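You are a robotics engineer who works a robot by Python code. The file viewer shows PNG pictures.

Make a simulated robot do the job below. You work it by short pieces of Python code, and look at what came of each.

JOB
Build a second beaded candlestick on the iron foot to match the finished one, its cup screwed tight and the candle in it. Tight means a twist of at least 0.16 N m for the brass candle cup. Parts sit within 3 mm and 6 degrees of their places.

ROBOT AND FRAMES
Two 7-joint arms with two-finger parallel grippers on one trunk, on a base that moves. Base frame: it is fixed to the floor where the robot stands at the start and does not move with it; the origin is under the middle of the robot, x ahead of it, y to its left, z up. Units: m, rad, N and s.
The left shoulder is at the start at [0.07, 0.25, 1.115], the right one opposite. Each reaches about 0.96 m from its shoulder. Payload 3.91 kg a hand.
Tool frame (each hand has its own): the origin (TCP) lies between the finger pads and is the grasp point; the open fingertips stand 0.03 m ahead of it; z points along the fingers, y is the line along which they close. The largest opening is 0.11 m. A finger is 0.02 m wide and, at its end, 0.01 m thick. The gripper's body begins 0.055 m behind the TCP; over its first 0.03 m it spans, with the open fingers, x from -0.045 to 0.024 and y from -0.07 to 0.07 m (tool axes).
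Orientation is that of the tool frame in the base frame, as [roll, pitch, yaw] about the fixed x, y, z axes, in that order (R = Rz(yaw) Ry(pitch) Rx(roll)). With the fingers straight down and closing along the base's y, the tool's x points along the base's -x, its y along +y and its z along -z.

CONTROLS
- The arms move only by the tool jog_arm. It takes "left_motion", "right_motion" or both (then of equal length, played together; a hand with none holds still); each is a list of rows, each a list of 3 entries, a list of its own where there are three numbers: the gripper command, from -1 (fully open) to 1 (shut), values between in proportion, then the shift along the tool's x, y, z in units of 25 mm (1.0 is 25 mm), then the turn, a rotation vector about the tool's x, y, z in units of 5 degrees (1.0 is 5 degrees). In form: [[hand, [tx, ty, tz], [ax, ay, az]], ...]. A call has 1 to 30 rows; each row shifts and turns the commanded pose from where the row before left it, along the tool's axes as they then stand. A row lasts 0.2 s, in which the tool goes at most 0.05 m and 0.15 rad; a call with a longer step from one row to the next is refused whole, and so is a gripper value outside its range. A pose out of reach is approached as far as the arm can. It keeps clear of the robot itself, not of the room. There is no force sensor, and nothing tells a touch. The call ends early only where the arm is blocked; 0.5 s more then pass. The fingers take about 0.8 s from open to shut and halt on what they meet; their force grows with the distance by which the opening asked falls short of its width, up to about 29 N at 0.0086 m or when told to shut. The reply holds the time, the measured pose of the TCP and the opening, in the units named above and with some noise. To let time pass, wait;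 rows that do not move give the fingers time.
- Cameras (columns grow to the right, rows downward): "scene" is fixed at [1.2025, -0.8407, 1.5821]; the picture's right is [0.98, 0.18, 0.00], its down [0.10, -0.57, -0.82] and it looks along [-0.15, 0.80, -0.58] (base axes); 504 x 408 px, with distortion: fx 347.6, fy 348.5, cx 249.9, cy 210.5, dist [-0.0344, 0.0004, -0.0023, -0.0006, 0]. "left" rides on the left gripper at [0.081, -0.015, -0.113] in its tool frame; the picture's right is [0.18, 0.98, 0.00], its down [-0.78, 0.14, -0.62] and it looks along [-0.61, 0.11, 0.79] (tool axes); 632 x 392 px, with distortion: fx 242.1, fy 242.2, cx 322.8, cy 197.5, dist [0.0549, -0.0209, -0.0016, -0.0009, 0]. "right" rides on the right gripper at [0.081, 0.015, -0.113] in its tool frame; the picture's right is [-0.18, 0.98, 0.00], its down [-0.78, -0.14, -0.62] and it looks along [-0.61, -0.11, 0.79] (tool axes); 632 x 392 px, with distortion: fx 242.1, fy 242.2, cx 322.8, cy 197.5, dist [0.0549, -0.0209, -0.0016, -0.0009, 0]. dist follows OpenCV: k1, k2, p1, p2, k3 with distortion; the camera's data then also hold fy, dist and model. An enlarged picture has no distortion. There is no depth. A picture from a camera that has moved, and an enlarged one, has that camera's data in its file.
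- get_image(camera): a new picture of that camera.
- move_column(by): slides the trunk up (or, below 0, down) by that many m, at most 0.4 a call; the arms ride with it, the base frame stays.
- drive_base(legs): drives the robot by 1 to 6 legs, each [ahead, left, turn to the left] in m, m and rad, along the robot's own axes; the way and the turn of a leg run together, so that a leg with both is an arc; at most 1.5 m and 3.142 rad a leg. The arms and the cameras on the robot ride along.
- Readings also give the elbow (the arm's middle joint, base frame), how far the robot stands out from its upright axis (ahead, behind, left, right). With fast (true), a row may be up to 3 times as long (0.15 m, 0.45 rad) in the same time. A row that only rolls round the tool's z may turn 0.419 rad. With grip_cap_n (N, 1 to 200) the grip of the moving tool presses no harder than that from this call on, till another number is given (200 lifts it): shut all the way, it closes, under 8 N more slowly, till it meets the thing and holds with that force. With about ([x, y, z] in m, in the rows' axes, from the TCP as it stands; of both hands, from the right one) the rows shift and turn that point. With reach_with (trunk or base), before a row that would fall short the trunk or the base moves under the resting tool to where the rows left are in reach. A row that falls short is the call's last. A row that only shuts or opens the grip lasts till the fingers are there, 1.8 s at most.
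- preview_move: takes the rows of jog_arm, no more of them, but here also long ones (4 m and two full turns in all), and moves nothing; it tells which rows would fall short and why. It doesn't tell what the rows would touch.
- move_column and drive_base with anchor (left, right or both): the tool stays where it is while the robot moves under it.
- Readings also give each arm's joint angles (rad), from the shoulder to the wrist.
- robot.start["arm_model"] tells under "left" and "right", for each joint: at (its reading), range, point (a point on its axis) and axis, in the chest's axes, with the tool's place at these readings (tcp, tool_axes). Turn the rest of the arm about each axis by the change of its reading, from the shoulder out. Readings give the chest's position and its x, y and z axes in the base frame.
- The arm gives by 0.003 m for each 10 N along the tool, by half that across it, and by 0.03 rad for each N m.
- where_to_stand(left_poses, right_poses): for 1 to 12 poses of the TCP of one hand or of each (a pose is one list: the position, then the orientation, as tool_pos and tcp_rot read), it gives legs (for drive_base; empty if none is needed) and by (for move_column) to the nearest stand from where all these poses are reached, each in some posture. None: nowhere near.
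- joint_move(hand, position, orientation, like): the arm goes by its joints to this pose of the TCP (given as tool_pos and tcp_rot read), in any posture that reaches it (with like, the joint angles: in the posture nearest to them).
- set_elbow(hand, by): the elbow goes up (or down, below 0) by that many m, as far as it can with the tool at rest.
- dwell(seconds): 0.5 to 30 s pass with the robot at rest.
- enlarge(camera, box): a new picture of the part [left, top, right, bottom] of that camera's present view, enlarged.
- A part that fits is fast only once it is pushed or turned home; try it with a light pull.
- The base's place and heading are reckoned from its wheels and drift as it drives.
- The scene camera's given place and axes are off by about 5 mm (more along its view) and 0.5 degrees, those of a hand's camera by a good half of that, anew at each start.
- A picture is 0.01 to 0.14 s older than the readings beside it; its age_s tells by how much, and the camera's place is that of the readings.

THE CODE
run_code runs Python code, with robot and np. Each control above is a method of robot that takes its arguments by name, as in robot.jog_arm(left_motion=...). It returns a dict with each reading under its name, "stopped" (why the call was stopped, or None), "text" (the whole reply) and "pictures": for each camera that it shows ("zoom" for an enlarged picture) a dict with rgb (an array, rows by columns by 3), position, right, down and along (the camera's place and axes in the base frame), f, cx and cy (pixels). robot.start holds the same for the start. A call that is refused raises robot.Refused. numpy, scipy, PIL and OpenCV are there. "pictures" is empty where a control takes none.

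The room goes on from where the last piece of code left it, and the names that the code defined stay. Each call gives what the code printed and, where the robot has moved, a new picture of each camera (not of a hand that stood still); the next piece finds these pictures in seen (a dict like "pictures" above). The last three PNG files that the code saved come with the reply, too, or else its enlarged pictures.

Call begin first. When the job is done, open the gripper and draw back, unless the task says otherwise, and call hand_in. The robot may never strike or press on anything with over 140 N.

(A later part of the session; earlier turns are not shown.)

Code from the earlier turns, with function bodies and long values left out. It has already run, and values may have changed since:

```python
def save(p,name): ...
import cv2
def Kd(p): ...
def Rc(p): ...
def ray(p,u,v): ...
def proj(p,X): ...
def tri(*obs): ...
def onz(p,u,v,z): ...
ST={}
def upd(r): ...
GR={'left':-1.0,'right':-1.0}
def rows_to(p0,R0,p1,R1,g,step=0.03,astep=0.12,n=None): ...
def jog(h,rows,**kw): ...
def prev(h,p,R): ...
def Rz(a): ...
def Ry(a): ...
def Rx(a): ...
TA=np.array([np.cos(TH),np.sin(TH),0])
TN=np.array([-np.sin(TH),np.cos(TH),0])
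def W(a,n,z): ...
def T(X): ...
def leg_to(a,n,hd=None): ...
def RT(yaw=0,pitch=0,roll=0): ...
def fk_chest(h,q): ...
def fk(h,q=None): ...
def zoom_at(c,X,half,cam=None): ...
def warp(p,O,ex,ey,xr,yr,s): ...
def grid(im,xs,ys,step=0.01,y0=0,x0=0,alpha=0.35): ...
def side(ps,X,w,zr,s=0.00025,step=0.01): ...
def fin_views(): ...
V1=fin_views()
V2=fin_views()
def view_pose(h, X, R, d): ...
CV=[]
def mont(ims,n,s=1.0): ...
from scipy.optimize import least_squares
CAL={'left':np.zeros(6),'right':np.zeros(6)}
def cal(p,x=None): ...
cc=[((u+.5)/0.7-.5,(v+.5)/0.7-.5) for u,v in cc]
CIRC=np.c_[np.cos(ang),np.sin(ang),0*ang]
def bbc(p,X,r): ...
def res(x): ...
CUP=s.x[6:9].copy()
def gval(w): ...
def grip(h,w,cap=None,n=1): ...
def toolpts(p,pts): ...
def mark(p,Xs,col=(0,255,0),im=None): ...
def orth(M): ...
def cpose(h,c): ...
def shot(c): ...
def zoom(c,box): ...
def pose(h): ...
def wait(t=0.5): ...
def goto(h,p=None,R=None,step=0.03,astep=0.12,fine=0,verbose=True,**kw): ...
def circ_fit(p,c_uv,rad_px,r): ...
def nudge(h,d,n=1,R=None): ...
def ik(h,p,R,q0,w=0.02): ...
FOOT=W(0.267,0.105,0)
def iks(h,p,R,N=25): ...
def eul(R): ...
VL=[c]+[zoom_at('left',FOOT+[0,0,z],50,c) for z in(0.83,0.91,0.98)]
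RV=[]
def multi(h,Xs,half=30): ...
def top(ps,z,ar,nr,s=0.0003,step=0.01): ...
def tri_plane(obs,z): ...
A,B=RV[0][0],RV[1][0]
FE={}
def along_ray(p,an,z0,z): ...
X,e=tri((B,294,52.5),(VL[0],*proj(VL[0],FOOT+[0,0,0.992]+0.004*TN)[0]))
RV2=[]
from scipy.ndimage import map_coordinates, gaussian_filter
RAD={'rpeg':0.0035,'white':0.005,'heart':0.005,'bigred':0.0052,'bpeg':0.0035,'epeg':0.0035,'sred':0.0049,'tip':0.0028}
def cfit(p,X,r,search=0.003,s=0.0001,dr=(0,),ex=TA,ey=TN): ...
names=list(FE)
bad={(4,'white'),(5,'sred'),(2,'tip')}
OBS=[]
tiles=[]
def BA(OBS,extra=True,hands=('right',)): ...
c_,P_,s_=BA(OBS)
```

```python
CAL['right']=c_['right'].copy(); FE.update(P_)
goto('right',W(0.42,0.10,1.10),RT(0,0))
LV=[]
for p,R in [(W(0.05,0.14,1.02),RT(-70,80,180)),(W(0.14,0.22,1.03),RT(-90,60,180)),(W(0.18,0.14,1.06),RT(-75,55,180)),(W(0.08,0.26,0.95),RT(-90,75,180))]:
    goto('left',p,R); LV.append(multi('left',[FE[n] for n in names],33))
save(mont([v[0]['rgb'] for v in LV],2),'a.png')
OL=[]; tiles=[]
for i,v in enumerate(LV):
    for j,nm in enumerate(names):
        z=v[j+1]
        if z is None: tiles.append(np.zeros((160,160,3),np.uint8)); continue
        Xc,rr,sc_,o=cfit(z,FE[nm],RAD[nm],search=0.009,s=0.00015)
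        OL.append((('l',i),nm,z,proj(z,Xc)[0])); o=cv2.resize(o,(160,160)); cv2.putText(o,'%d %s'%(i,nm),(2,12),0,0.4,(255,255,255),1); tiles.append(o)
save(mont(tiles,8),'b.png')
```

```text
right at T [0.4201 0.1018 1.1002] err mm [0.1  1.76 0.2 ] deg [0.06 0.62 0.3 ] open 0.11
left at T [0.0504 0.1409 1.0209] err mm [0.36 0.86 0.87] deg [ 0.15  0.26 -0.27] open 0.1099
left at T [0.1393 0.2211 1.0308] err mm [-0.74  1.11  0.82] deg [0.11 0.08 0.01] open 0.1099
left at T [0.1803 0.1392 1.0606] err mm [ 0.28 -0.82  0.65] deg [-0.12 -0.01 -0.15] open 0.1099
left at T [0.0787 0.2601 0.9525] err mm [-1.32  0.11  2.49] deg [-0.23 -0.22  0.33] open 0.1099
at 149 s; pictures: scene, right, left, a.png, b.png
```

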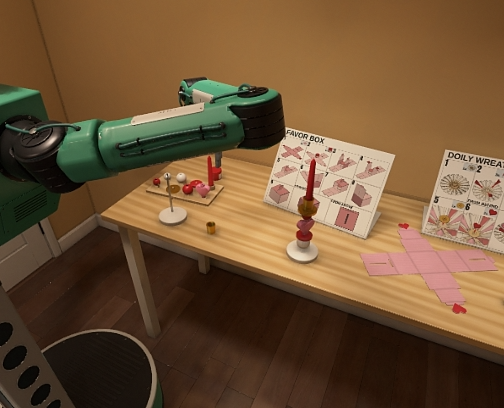

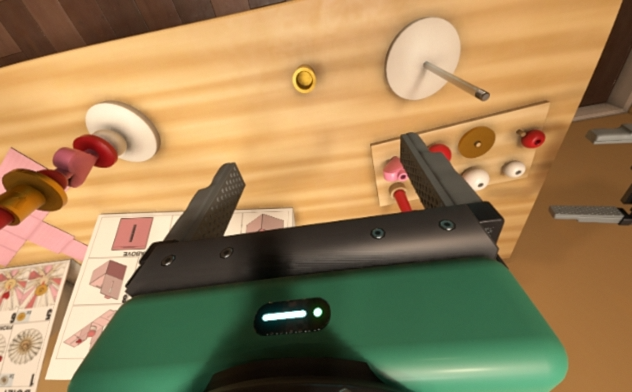

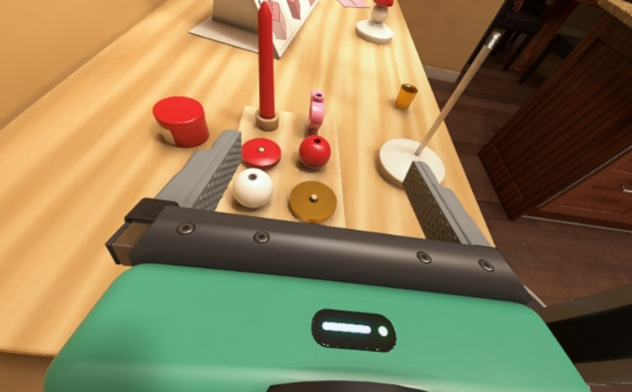

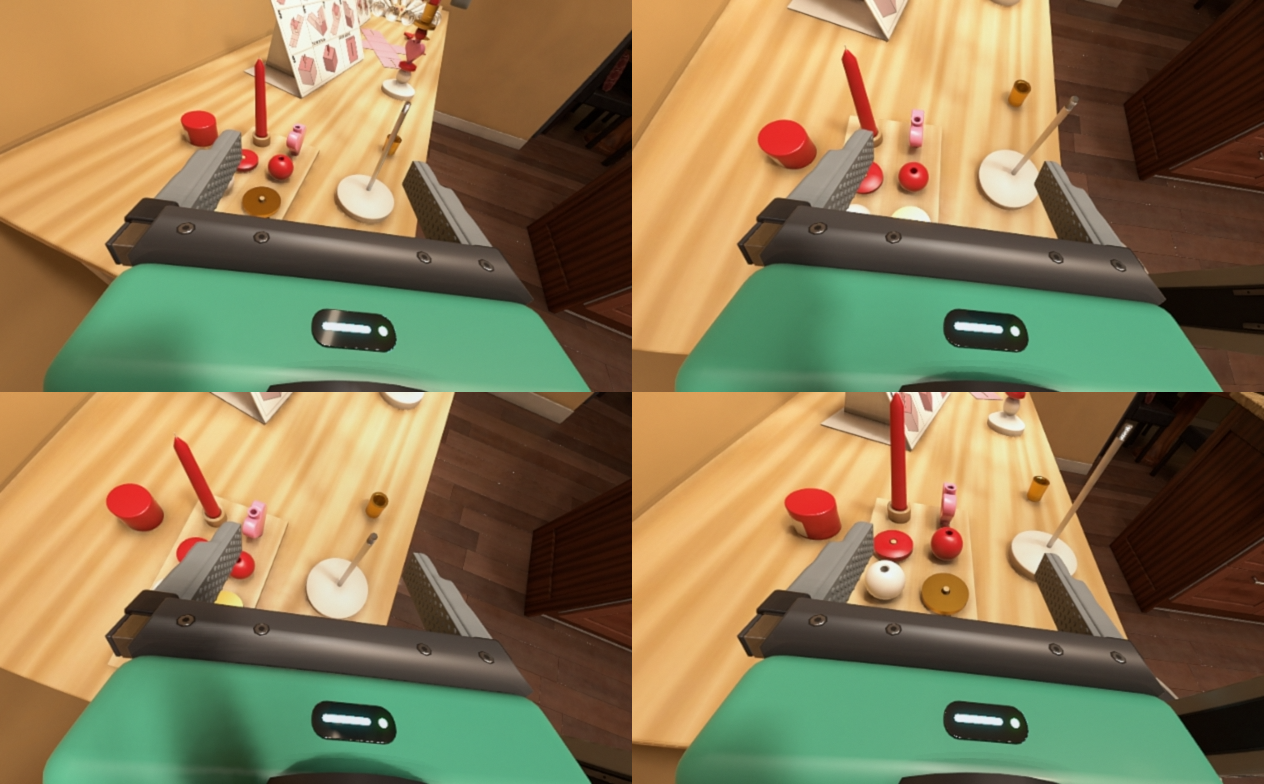

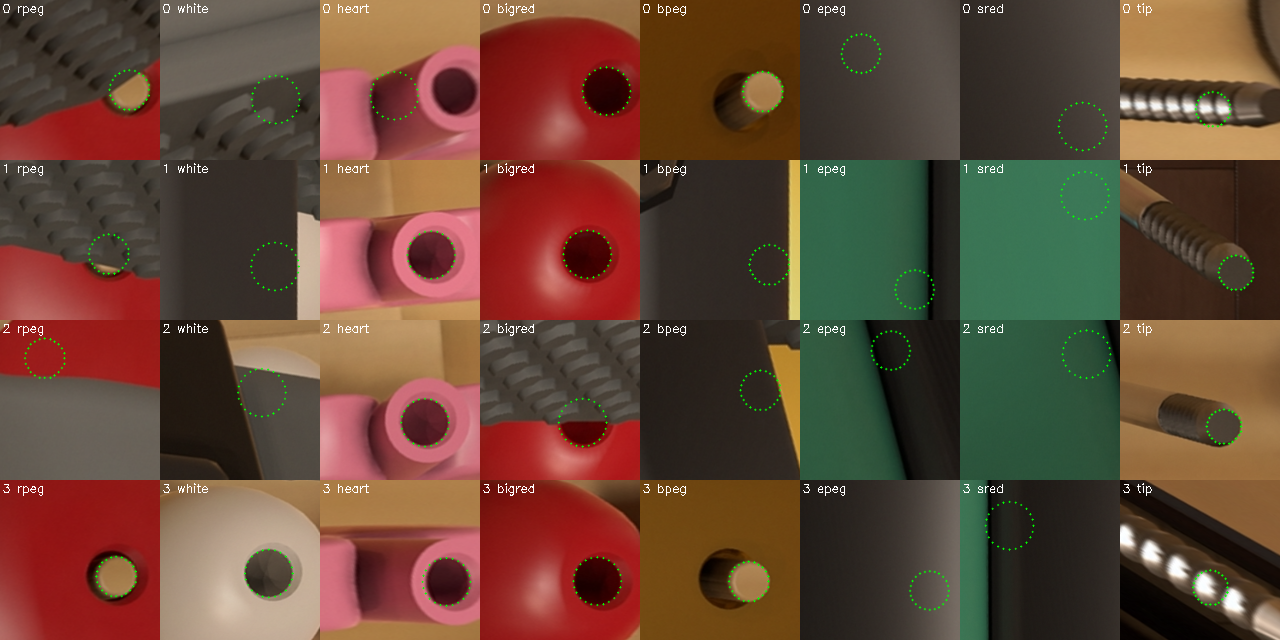

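```python
good={0:['rpeg','bigred','bpeg'],1:['heart','bigred','tip'],2:['heart','tip'],3:['rpeg','white','heart','bigred','bpeg']}
OL2=[o for o in OL if o[1] in good[o[0][1]]]
c_,P_,s_=BA(OBS+OL2)
CAL.update({k:v.copy() for k,v in c_.items()}); FE.update(P_)
TIP=FE['tip'].copy(); ROD=np.array([TIP[0],TIP[1],0])
a=side([cal(p) for p in VL],ROD,0.06,(0.78,1.02))
V1c=[cal(dict(p,hand='right')) for p in V1]; V2c=[cal(dict(p,hand='right')) for p in V2]
FIN=W(0.7675,0.132,0)
b=side(V1c,FIN,0.06,(0.78,1.02)); c=side(V2c,FIN,0.06,(0.78,1.02))
save(np.hstack([a,b,c]),'a.png')
```

```text
right [ 2.9881  3.5958 -8.0967] [0.0616 0.1774 0.1369] sd [0.5447 1.1015 1.5346] [0.1084 0.1462 0.1222]
left [-1.9534  0.9921 -1.1568] [-0.2196 -0.4312 -0.0177] sd [1.0981 0.9709 1.6999] [0.1408 0.1785 0.1552]
rms 0.3026671264230821
('l', 0) [-0.1597  0.0562 -0.0735] [-0.0077 -0.0627 -0.0043]
('l', 1) [0.3419 0.2085 0.0977] [-0.0564  0.1375  0.0021]
('l', 2) [-0.2572 -0.4429 -0.0806] [ 0.1175 -0.059  -0.0063]
('l', 3) [0.0994 0.0315 0.0531] [-0.0089  0.0252  0.008 ]
('r', 0) [-0.1509  0.029   0.1917] [-0.0175 -0.0116 -0.0719]
('r', 1) [ 0.3078 -0.2412 -0.1277] [0.086  0.0417 0.0423]
('r', 2) [-0.0102  0.2201  0.1172] [-0.068  -0.0058  0.0017]
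('r', 3) [-0.0453  0.2011 -0.0712] [-0.0182 -0.0014 -0.0104]
('r', 4) [-0.0872  0.0119  0.0007] [-0.0139 -0.0187  0.0307]
('r', 5) [0.002  0.0212 0.0339] [ 0.006  -0.0077 -0.0056]
bigred [0.2352 0.2637 0.8515]
bpeg [0.1649 0.258  0.8258]
epeg [0.0948 0.2524 0.8258]
heart [0.3055 0.2692 0.8715]
rpeg [0.2297 0.334  0.8258]
sred [0.0764 0.2643 0.8377]
tip [0.2684 0.1111 0.989 ]
white [0.1593 0.3282 0.8518]
at 149 s; pictures: a.png
```

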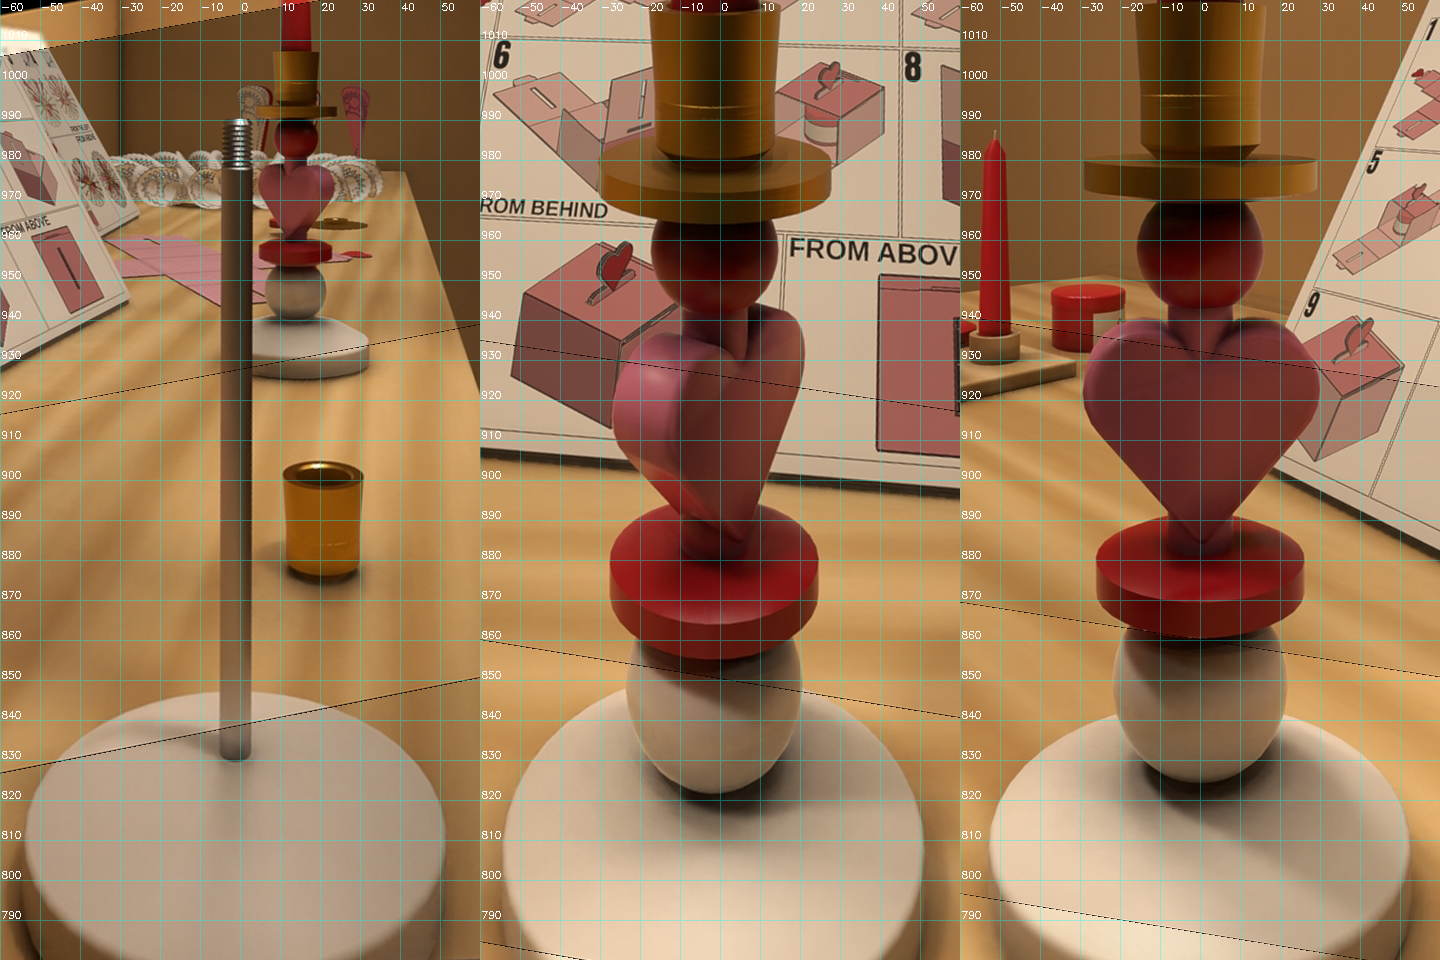

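```python
goto('left',W(-0.03,0.25,0.92),RT(-90,90,180))
goto('left',W(-0.02,0.25,0.865),RT(-90,88,180)); 
v=multi('left',[FE['bpeg'],FE['sred']-[0,0,0.01],FE['rpeg'],FE['white']-[0,0,0.02],W(0.295,0.34,0.86),W(0.295,0.34,0.95),FE['heart']-[0,0,0.03]],40); LV2=v
t=[side([v[0],v[k+1]] if v[k+1] is not None else v[0],FE[n],0.04,(0.79,0.88),0.0002) for k,n in enumerate(['bpeg','sred','rpeg','white'])]
t.append(side([v[0],v[7]],FE['heart'],0.04,(0.79,0.88),0.0002))
save(mont(t,3),'a.png')
```

```text
left at T [-0.0305  0.2509  0.9184] err mm [-0.46  0.9  -1.62] deg [-0.   -0.26  0.01] open 0.1099
left at T [-0.0214  0.2497  0.8645] err mm [-1.45 -0.31 -0.49] deg [-0.45  0.26 -0.04] open 0.1099
at 153 s; pictures: scene, left, a.png
```

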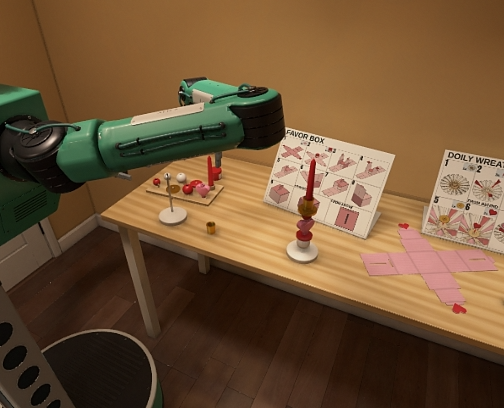

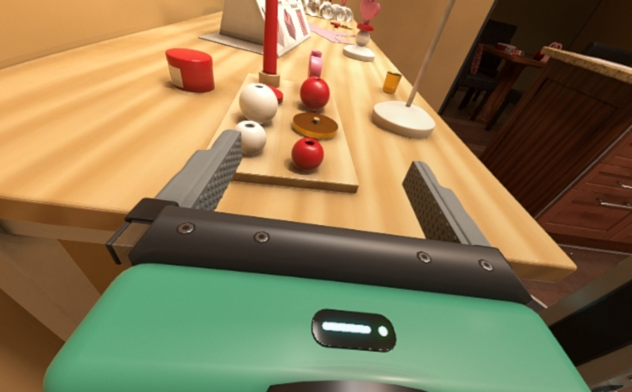

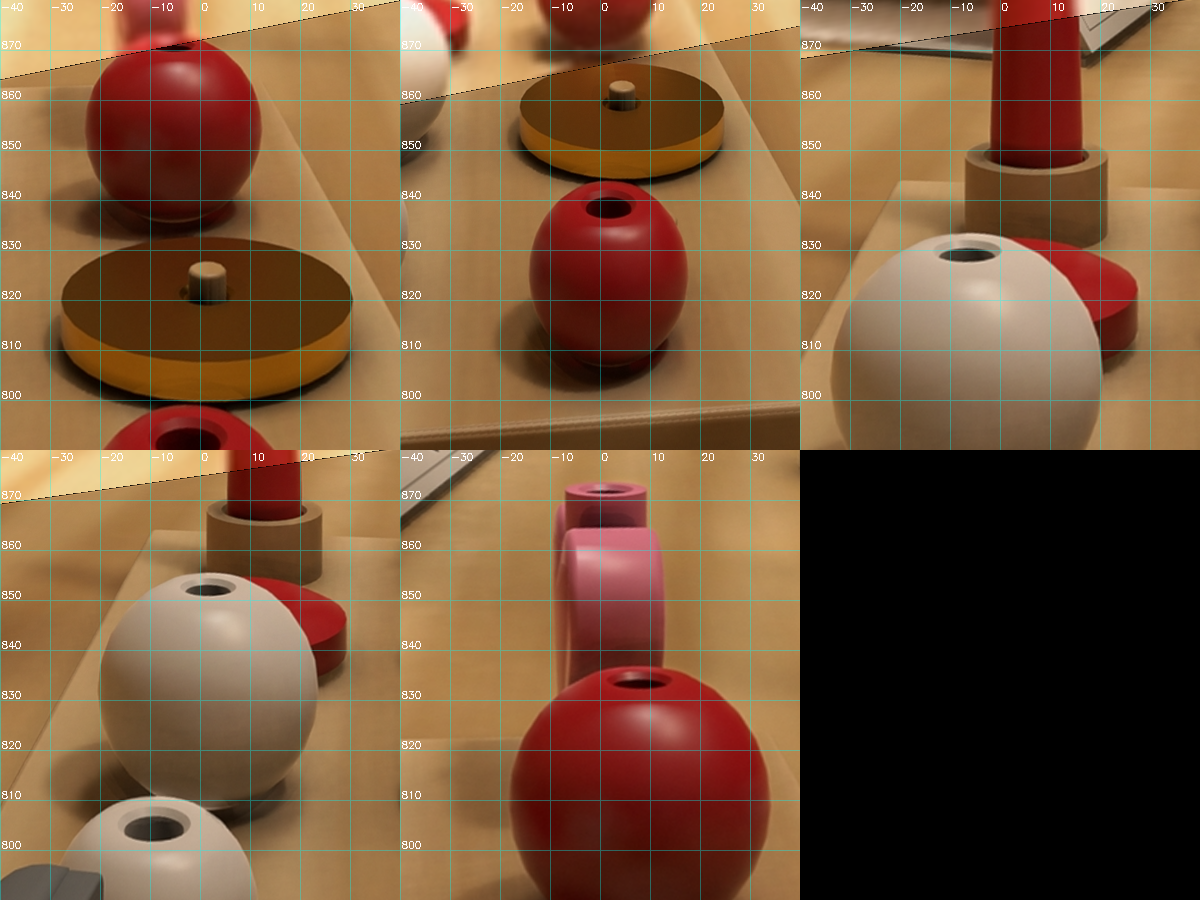

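```python
goto('left',W(-0.02,0.22,0.95),RT(-90,92,180))
LVP=W(0.12,0.105,0.95); LVR=RT(-90,96,180)
goto('left',W(0.06,0.105,0.95),LVR)
WB=np.array([FE['white'][0],FE['white'][1],0.832])
goto('right',[WB[0],WB[1],1.10],RT(0,0))
grip('right',0.058)
goto('right',[WB[0],WB[1],0.90],RT(0,0),fine=2)
print(ST['right_joint angles'],T(ST['right_elbow']))
z=zoom('right',[240,80,420,200]); Xc,rr,sc_,o=cfit(z,FE['white'],0.0046); print('hole',T(Xc)); save(z,'a.png')
```

```text
left at T [-0.0186  0.2195  0.9506] err mm [ 1.42 -0.48  0.57] deg [ 0.23 -0.21 -0.3 ] open 0.1099
left at T [0.061  0.105  0.9496] err mm [ 1.04 -0.02 -0.44] deg [0.08 0.   0.21] open 0.1099
right at T [0.1571 0.3274 1.099 ] err mm [-2.17 -0.73 -1.03] deg [-0.17 -0.15 -0.1 ] open 0.11
right opening 0.0627
right at T [0.1579 0.3283 0.8995] err mm [-1.42  0.08 -0.53] deg [-0.2   0.12  0.01] open 0.0578
[1.475, 0.12, -1.944, 0.932, -1.414, 1.204, -2.34] [0.3934 0.069  1.2214]
hole [0.1586 0.3264 0.8518]
at 165 s; pictures: scene, right, left, a.png
```

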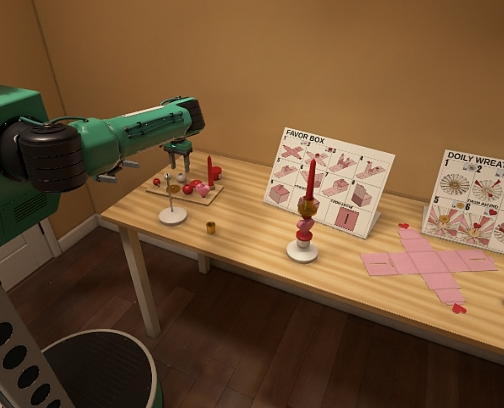

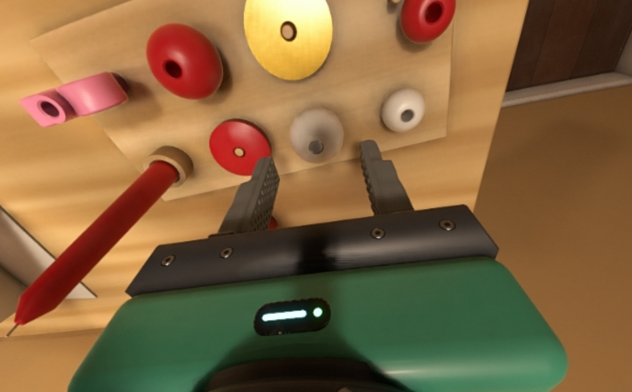

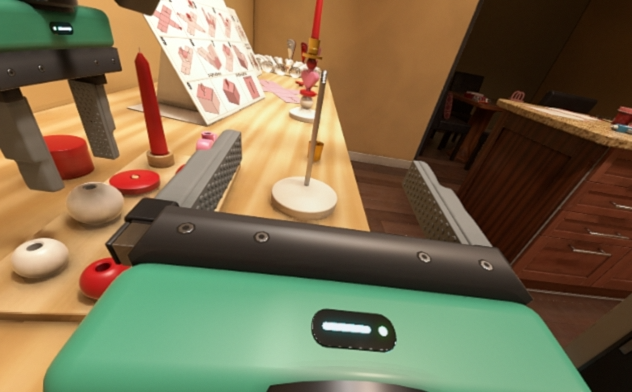

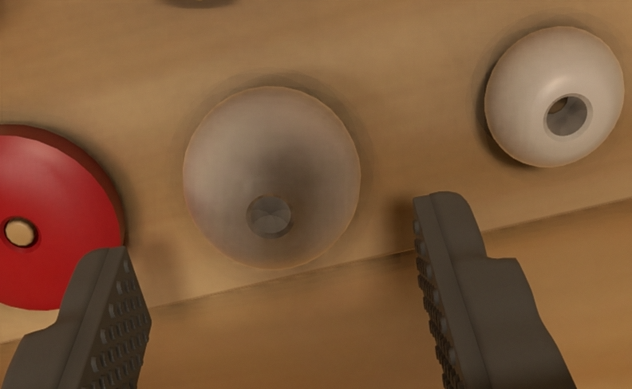

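```python
def intool(p,X): return p['tR'].T@(X-p['tp'])
goto('right',W(0.159,0.3273,0.853),RT(0,0),step=0.012,fine=1); wait(0.5)
z0=zoom('right',[240,110,420,230]); Xc,rr,sc_,o=cfit(z0,FE['white'],0.0046); print('hole',T(Xc),intool(z0,Xc))
grip('right',0.0,cap=10); wait(1.2); print(ST['right_opening'])
z1=zoom('right',[240,110,420,230]); Xc,rr,sc_,o=cfit(z1,FE['white'],0.0046); print('hole',T(Xc),intool(z1,Xc)); HT=intool(z1,Xc)
nudge('right',[0,0,0.03],6); wait(0.5)
z2=zoom('right',[240,110,420,230]); Xc,rr,sc_,o=cfit(z2,z2['tp']+z2['tR']@HT,0.0046); print('hole',T(Xc),intool(z2,Xc))
save(mont([z0['rgb'],z1['rgb'],z2['rgb'],o],2),'a.png')
```

```text
right at T [0.1578 0.3263 0.8529] err mm [-1.16 -0.97 -0.12] deg [ 0.17 -0.25  0.06] open 0.0578
hole [0.1584 0.326  0.8518] [ 0.0004 -0.0006  0.0011]
right opening 0.0428
0.0428
hole [0.159  0.3266 0.8518] [0.0002 0.0002 0.0016]
hole [0.1583 0.3262 0.8795] [0.0002 0.0002 0.0016]
at 173 s; pictures: scene, right, a.png
```

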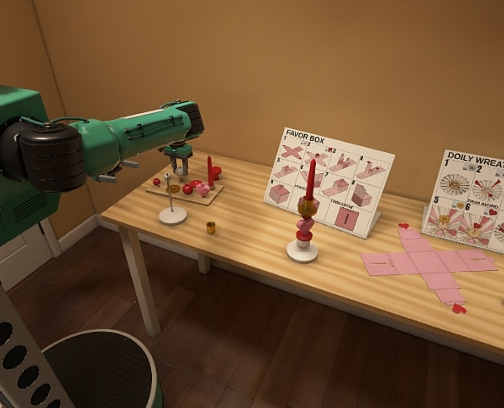

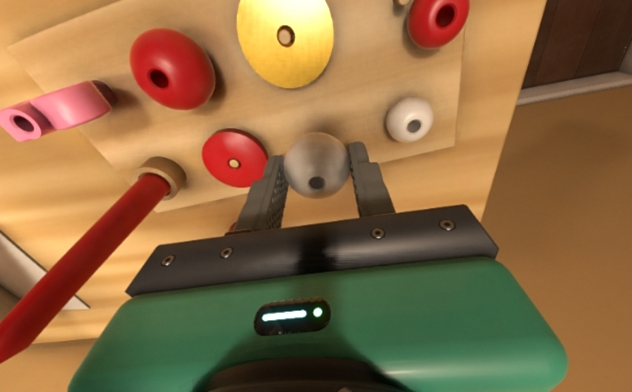

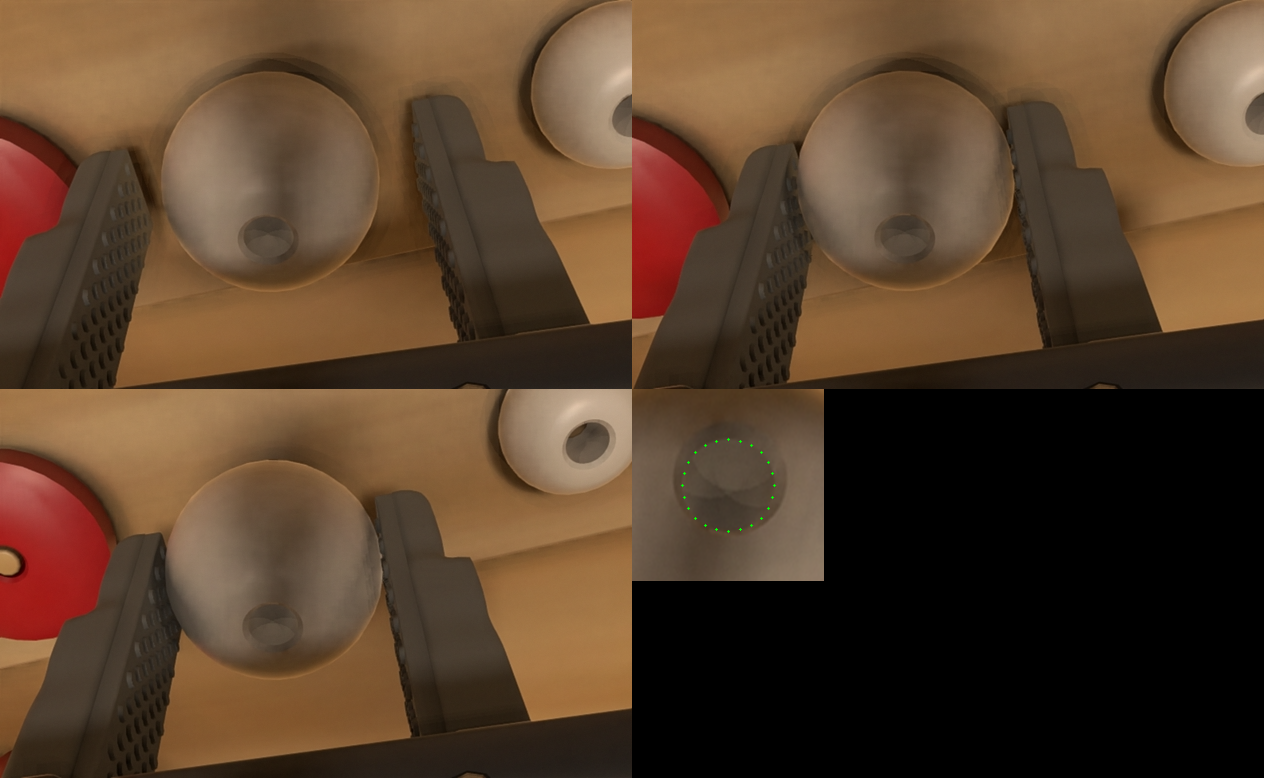

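```python
p,R=pose('right'); goto('right',[p[0],p[1],1.075],RT(0,0))
goto('right',ROD+[0,0,1.075],RT(0,0))
goto('right',ROD+[0,0,1.041],RT(0,0),step=0.012,fine=2)
goto('left',LVP,LVR); wait(1)
def look2(zc=1.0,half=30,zr=(0.96,1.05),w=0.04,s=0.00015):
    c=shot('left'); zl=zoom_at('left',ROD+[0,0,zc],half,c)
    a=side([c,zl],ROD,w,zr,s,0.005)
    zr_=zoom('right',[240,90,420,210])
    return a,zl,zr_
a,zl,zr_=look2()
print('tool T',T(zr_['tp']),'tip in tool',intool(zr_,TIP))
save(a,'a.png'); save(mark(zr_,TIP+0.003*CIRC[::4]),'b.png')
```

```text
right at T [0.1591 0.3268 1.0774] err mm [0.6  0.38 2.4 ] deg [-0.14  0.04  0.03] open 0.0428
right at T [0.2665 0.1114 1.0732] err mm [-1.91  0.29 -1.81] deg [-0.14  0.06  0.02] open 0.0428
right at T [0.2689 0.1104 1.0413] err mm [ 0.58 -0.67  0.35] deg [ 0.07  0.23 -0.05] open 0.0428
left at T [0.1202 0.1057 0.9491] err mm [ 0.19  0.69 -0.91] deg [ 0.07 -0.07  0.15] open 0.1099
tool T [0.2692 0.1105 1.0413] tip in tool [-0.0006  0.0006  0.0523]
at 182 s; pictures: scene, right, left, a.png, b.png
```

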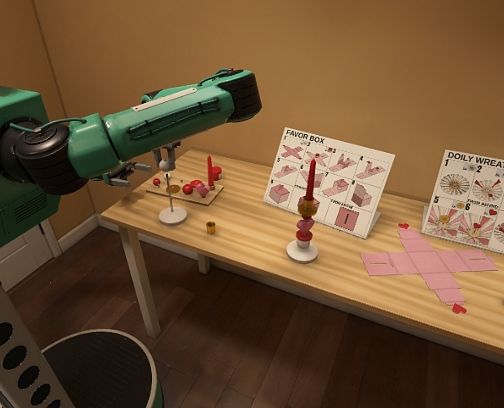

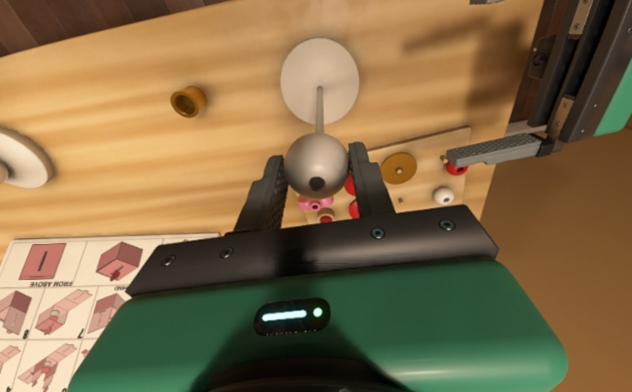

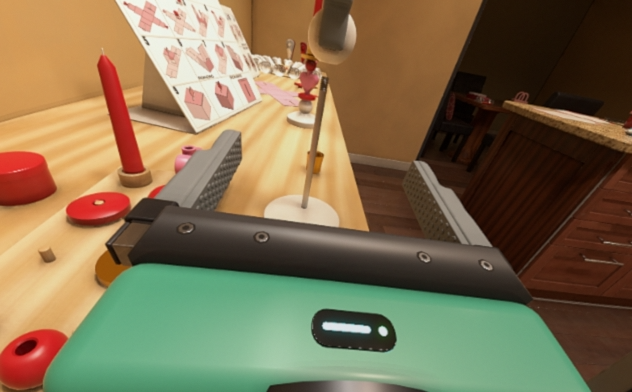

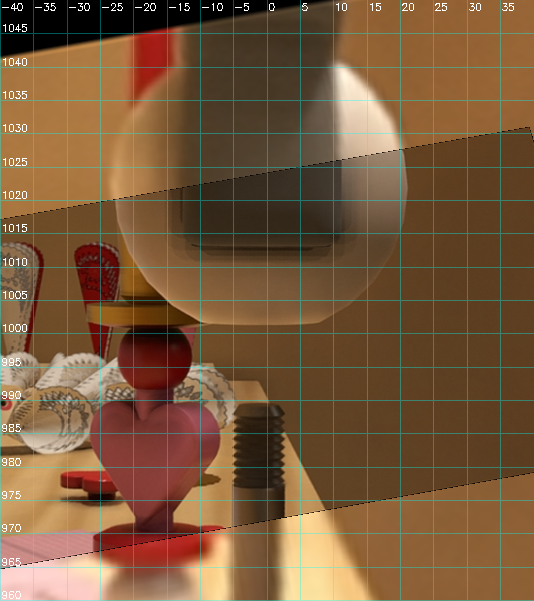

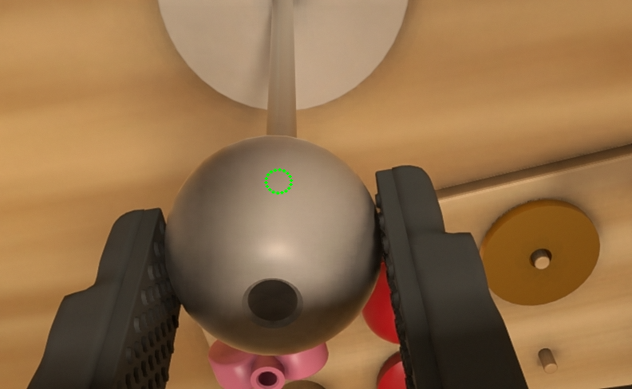

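```python
def look2(zc=1.0,half=36,zr=(0.96,1.05),w=0.04,s=0.00015,zr2=None):
    c=shot('left'); zl=zoom_at('left',ROD+[0,0,zc],half,c)
    a=side([c,zl],ROD,w,zr,s,0.005)
    z=zoom('right',[225,80,415,210])
    b=side([z],ROD,w,zr2 or (zr[0]-0.06,zr[1]),s,0.005)
    save(mont([a,b],2),'a.png'); print('tool T',T(z['tp']),'tip in tool',intool(z,TIP)*1000)
    return zl,z
zl,z=look2(1.01)
```

```text
tool T [0.2692 0.1105 1.0413] tip in tool [-0.5693  0.6415 52.2564]
at 182 s; pictures: a.png
```

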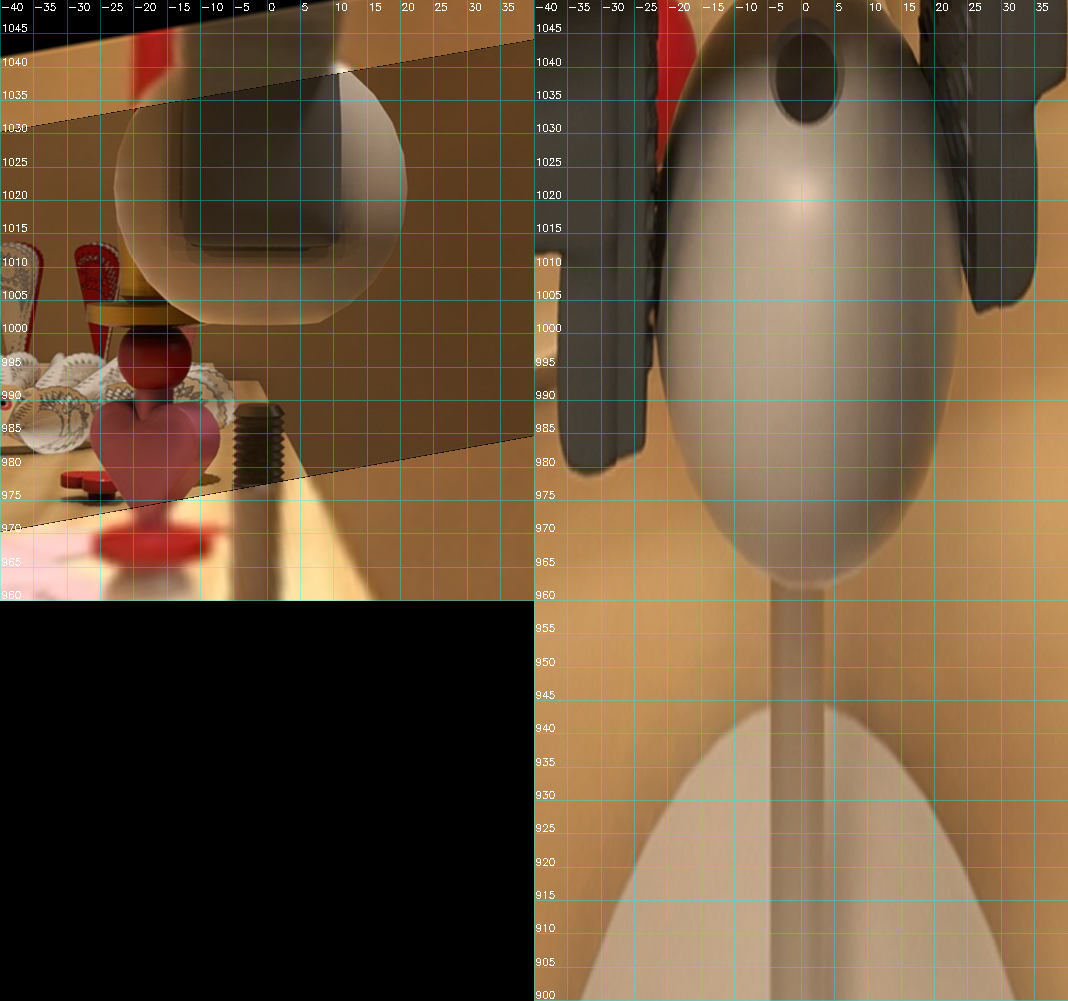

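```python
nudge('right',-0.0014*TA+[0,0,-0.009],2); wait(1.0)
zl,z=look2(1.0)
```

```text
tool T [0.2674 0.1113 1.0342] tip in tool [ 0.2855 -1.1246 45.1508]
at 184 s; pictures: scene, right, a.png
```

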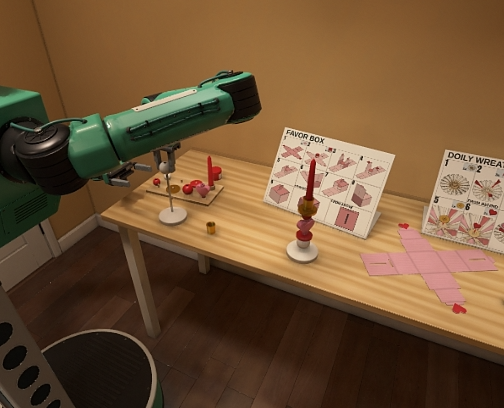

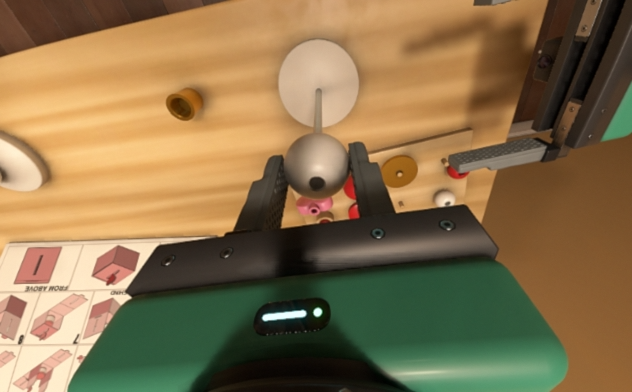

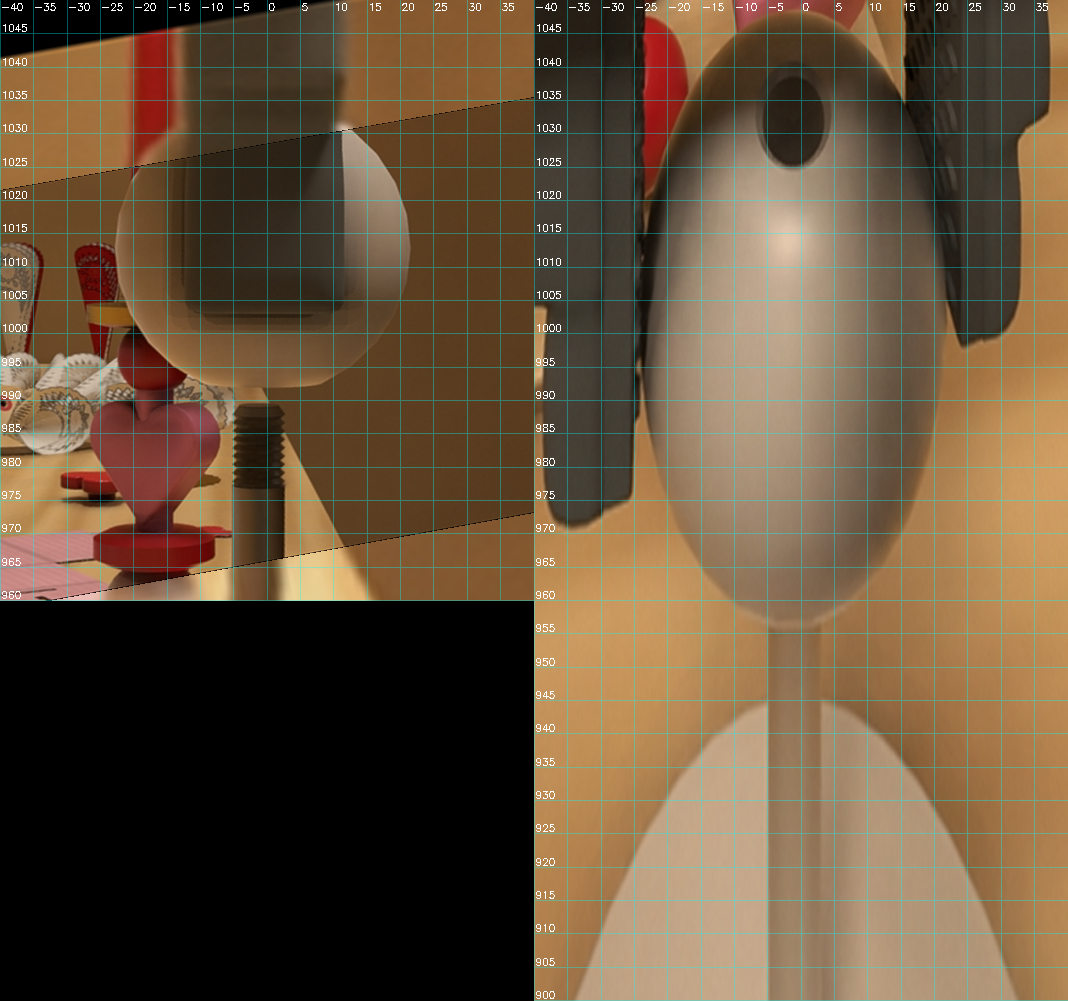

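```python
nudge('right',0.0003*TN+[0,0,-0.022],8); wait(0.6)
zl,z=look2(0.985,zr=(0.93,1.03))
```

```text
tool T [0.2668 0.1117 1.0094] tip in tool [ 0.6465 -1.5659 20.3631]
at 187 s; pictures: scene, right, a.png
```

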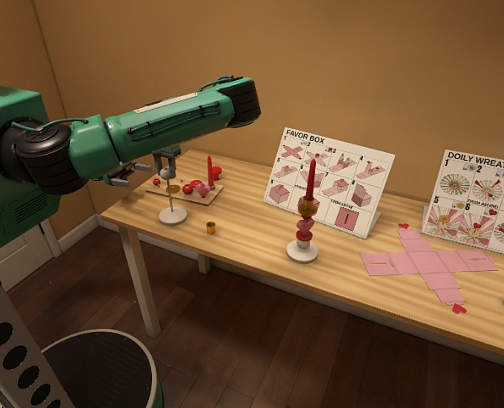

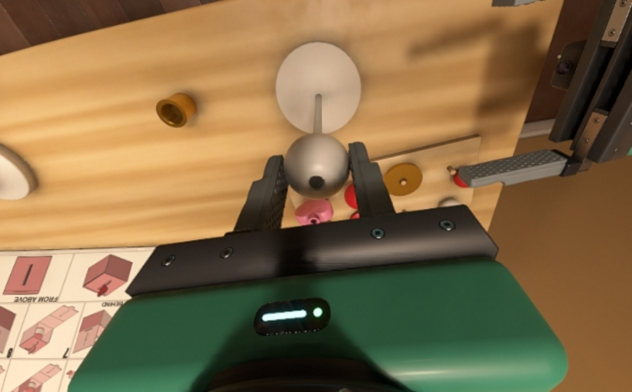

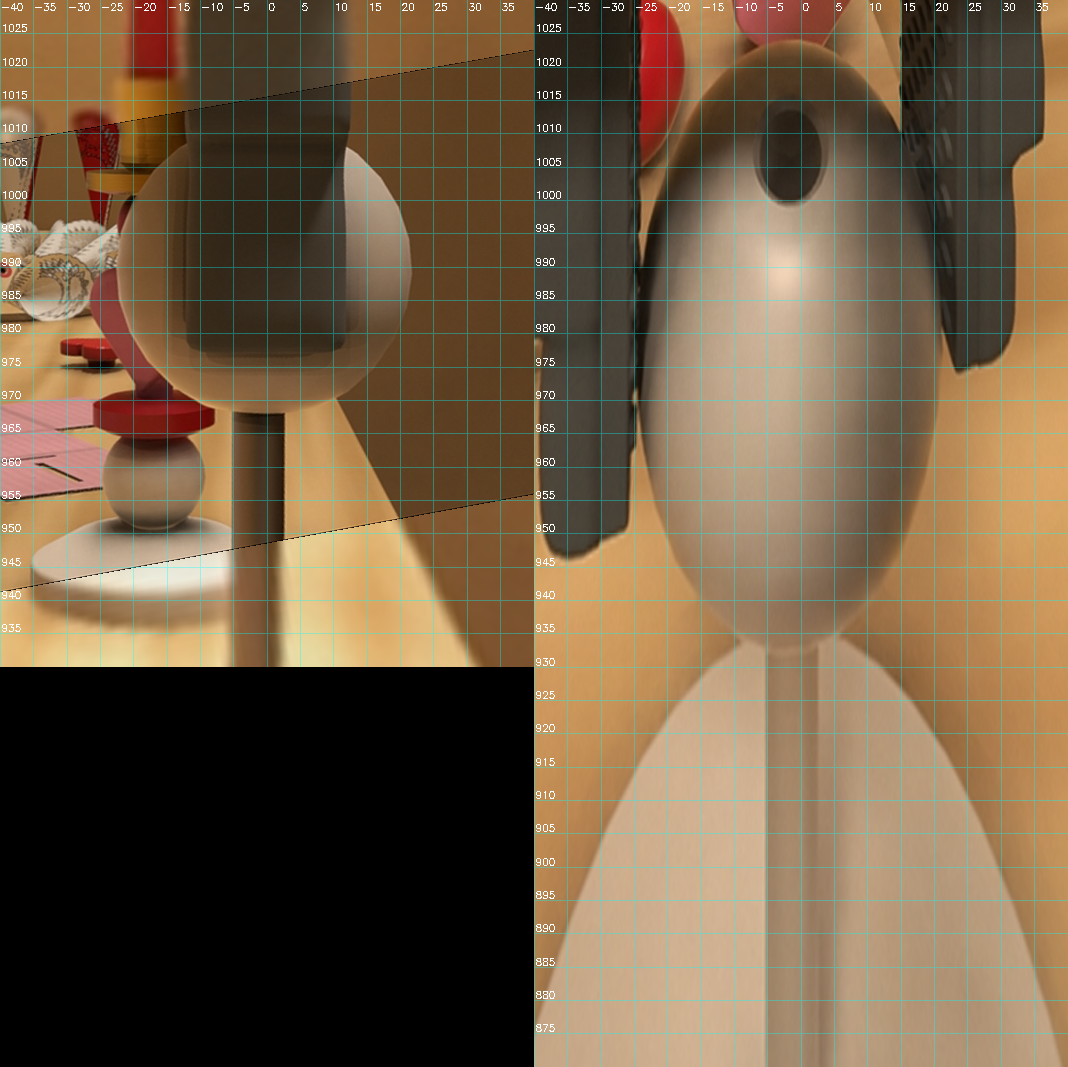

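```python
nudge('right',0.0006*TN+[0,0,-0.04],10); wait(0.5)
pr,Rr=pose('right'); BC=np.array([ROD[0],ROD[1],pr[2]-0.0205]); print('bead centre',T(BC))
LH=RT(-90,78,180)
grip('left',0.065)
goto('left',BC-LH@[0,0,0.10],LH)
goto('left',BC-LH@[0,0,0.06],LH,step=0.015); wait(0.7)
z=zoom('left',[225,60,425,220]); print('bead in left tool',intool(z,BC)*1000)
save(mark(z,toolpts(z,[(0,0,k) for k in (0.018,0.04,0.06,0.08)])),'a.png')
save(zoom('scene',[110,110,230,230]),'b.png')
```

```text
bead centre [0.2684 0.1111 0.9493]
left opening 0.0649
left at T [0.1697 0.1102 0.9695] err mm [-0.81 -0.88 -0.61] deg [ 0.46 -0.18 -0.11] open 0.0649
left at T [0.2076 0.1109 0.9642] err mm [-2.07 -0.18  2.36] deg [-0.26  0.31 -0.12] open 0.0649
bead in left tool [-1.6765 -0.4373 63.0525]
at 193 s; pictures: scene, right, left, a.png, b.png
```

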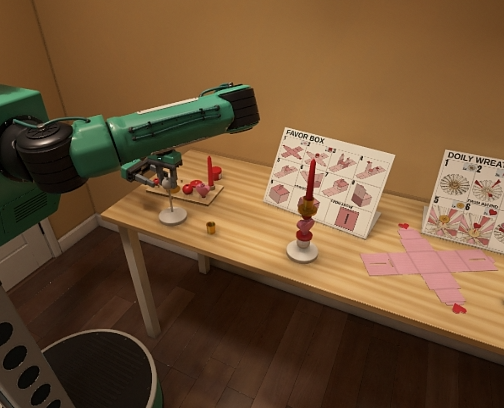

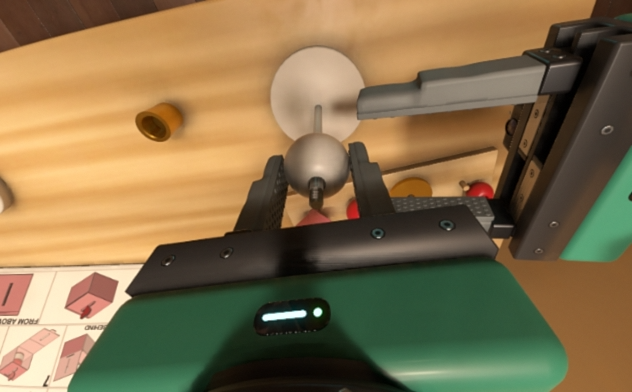

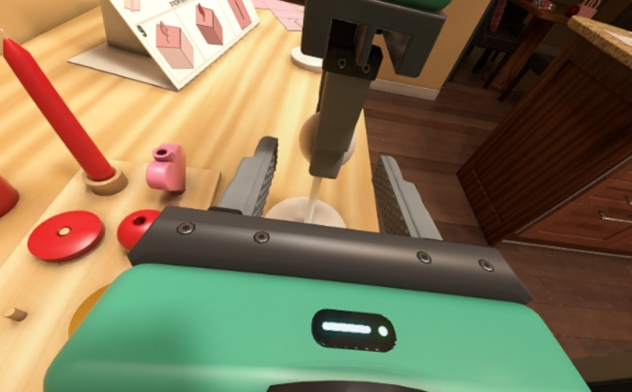

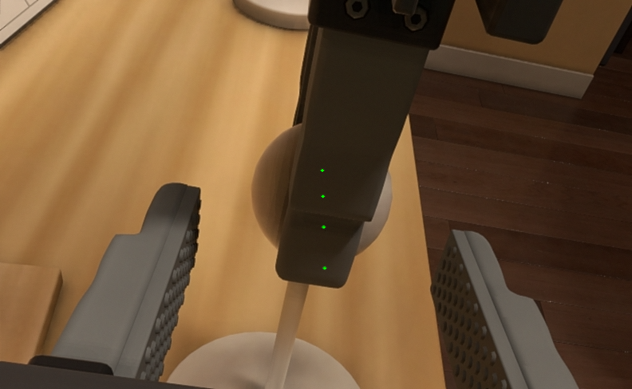

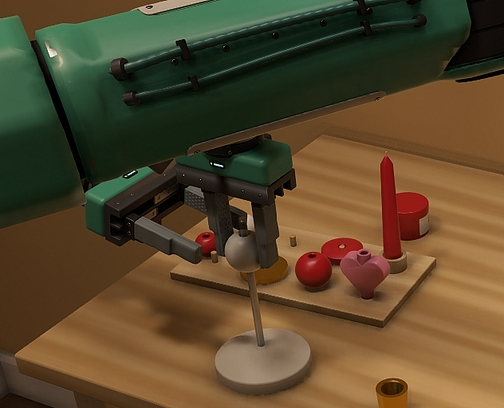

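```python
def tnudge(h,d,n=1):
    return jog(h,[[GR[h],(np.array(d)/n/0.025).tolist(),[0,0,0]]]*n)
r=tnudge('left',[-0.0005,-0.0004,0.042],6); print(r['text'][:200]); wait(0.5)
z=zoom('left',[225,80,425,240]); print('bead in left tool',intool(z,BC)*1000)
save(mark(z,toolpts(z,[(0,0,k) for k in (0.018,0.04,0.06,0.08)])),'a.png')
save(zoom('scene',[130,140,210,210]),'b.png')
```

```text
time_s: 194.7
left_tool_pos: [0.7233, 0.1505, 0.9522]
left_tcp_rot: [3.112, -1.356, -0.229]
left_opening: 0.0649
left_joint angles: [0.944, 0.417, -1.484, 1.653, -0.888, 0.337, -1.321]
left_elbow: [0.
bead in left tool [-0.1993 -1.5242 19.2022]
at 195 s; pictures: scene, left, a.png, b.png
```

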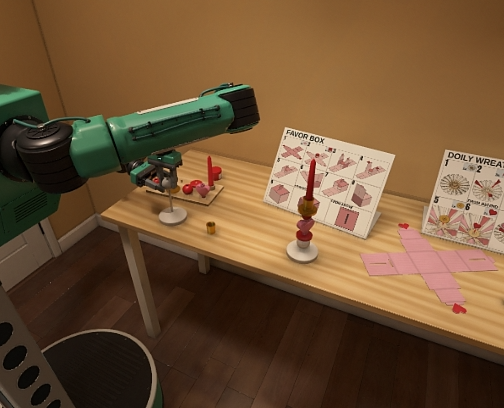

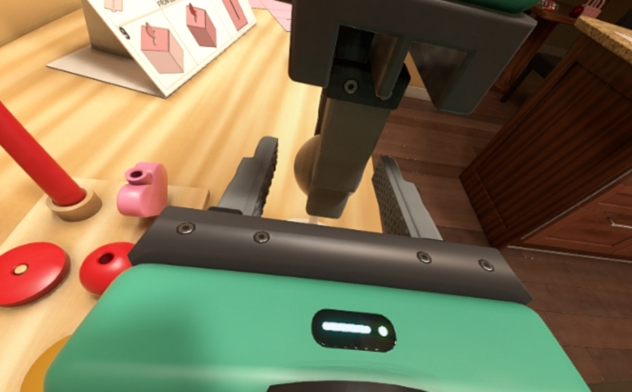

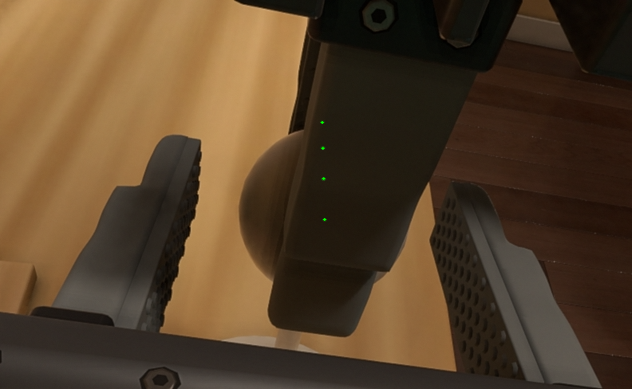

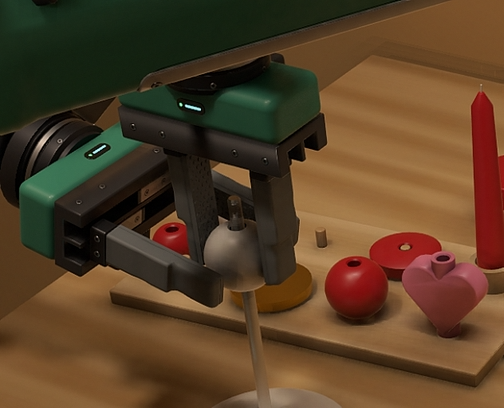

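```python
grip('left',0.0,cap=5); wait(1.2); print(ST['left_opening'])
grip('right',0.055); wait(0.5); print(ST['right_opening'])
nudge('right',[0,0,0.09],6)
z1=zoom('left',[225,80,425,240])
nudge('left',[0,0,-0.088],16); wait(0.5)
z=zoom('left',[225,80,425,240]); print(T(z['tp']))
c=shot('right'); zr=zoom_at('right',ROD+[0,0,0.85],45,c)
save(mont([z1['rgb'],z['rgb'],zr['rgb']],2),'a.png')
zs=zoom('scene',[140,170,210,230]); save(zs,'b.png')
```

```text
left opening 0.0422
0.0422
right opening 0.055
0.055
[0.2488 0.111  0.8659]
at 206 s; pictures: scene, right, left, a.png, b.png
```

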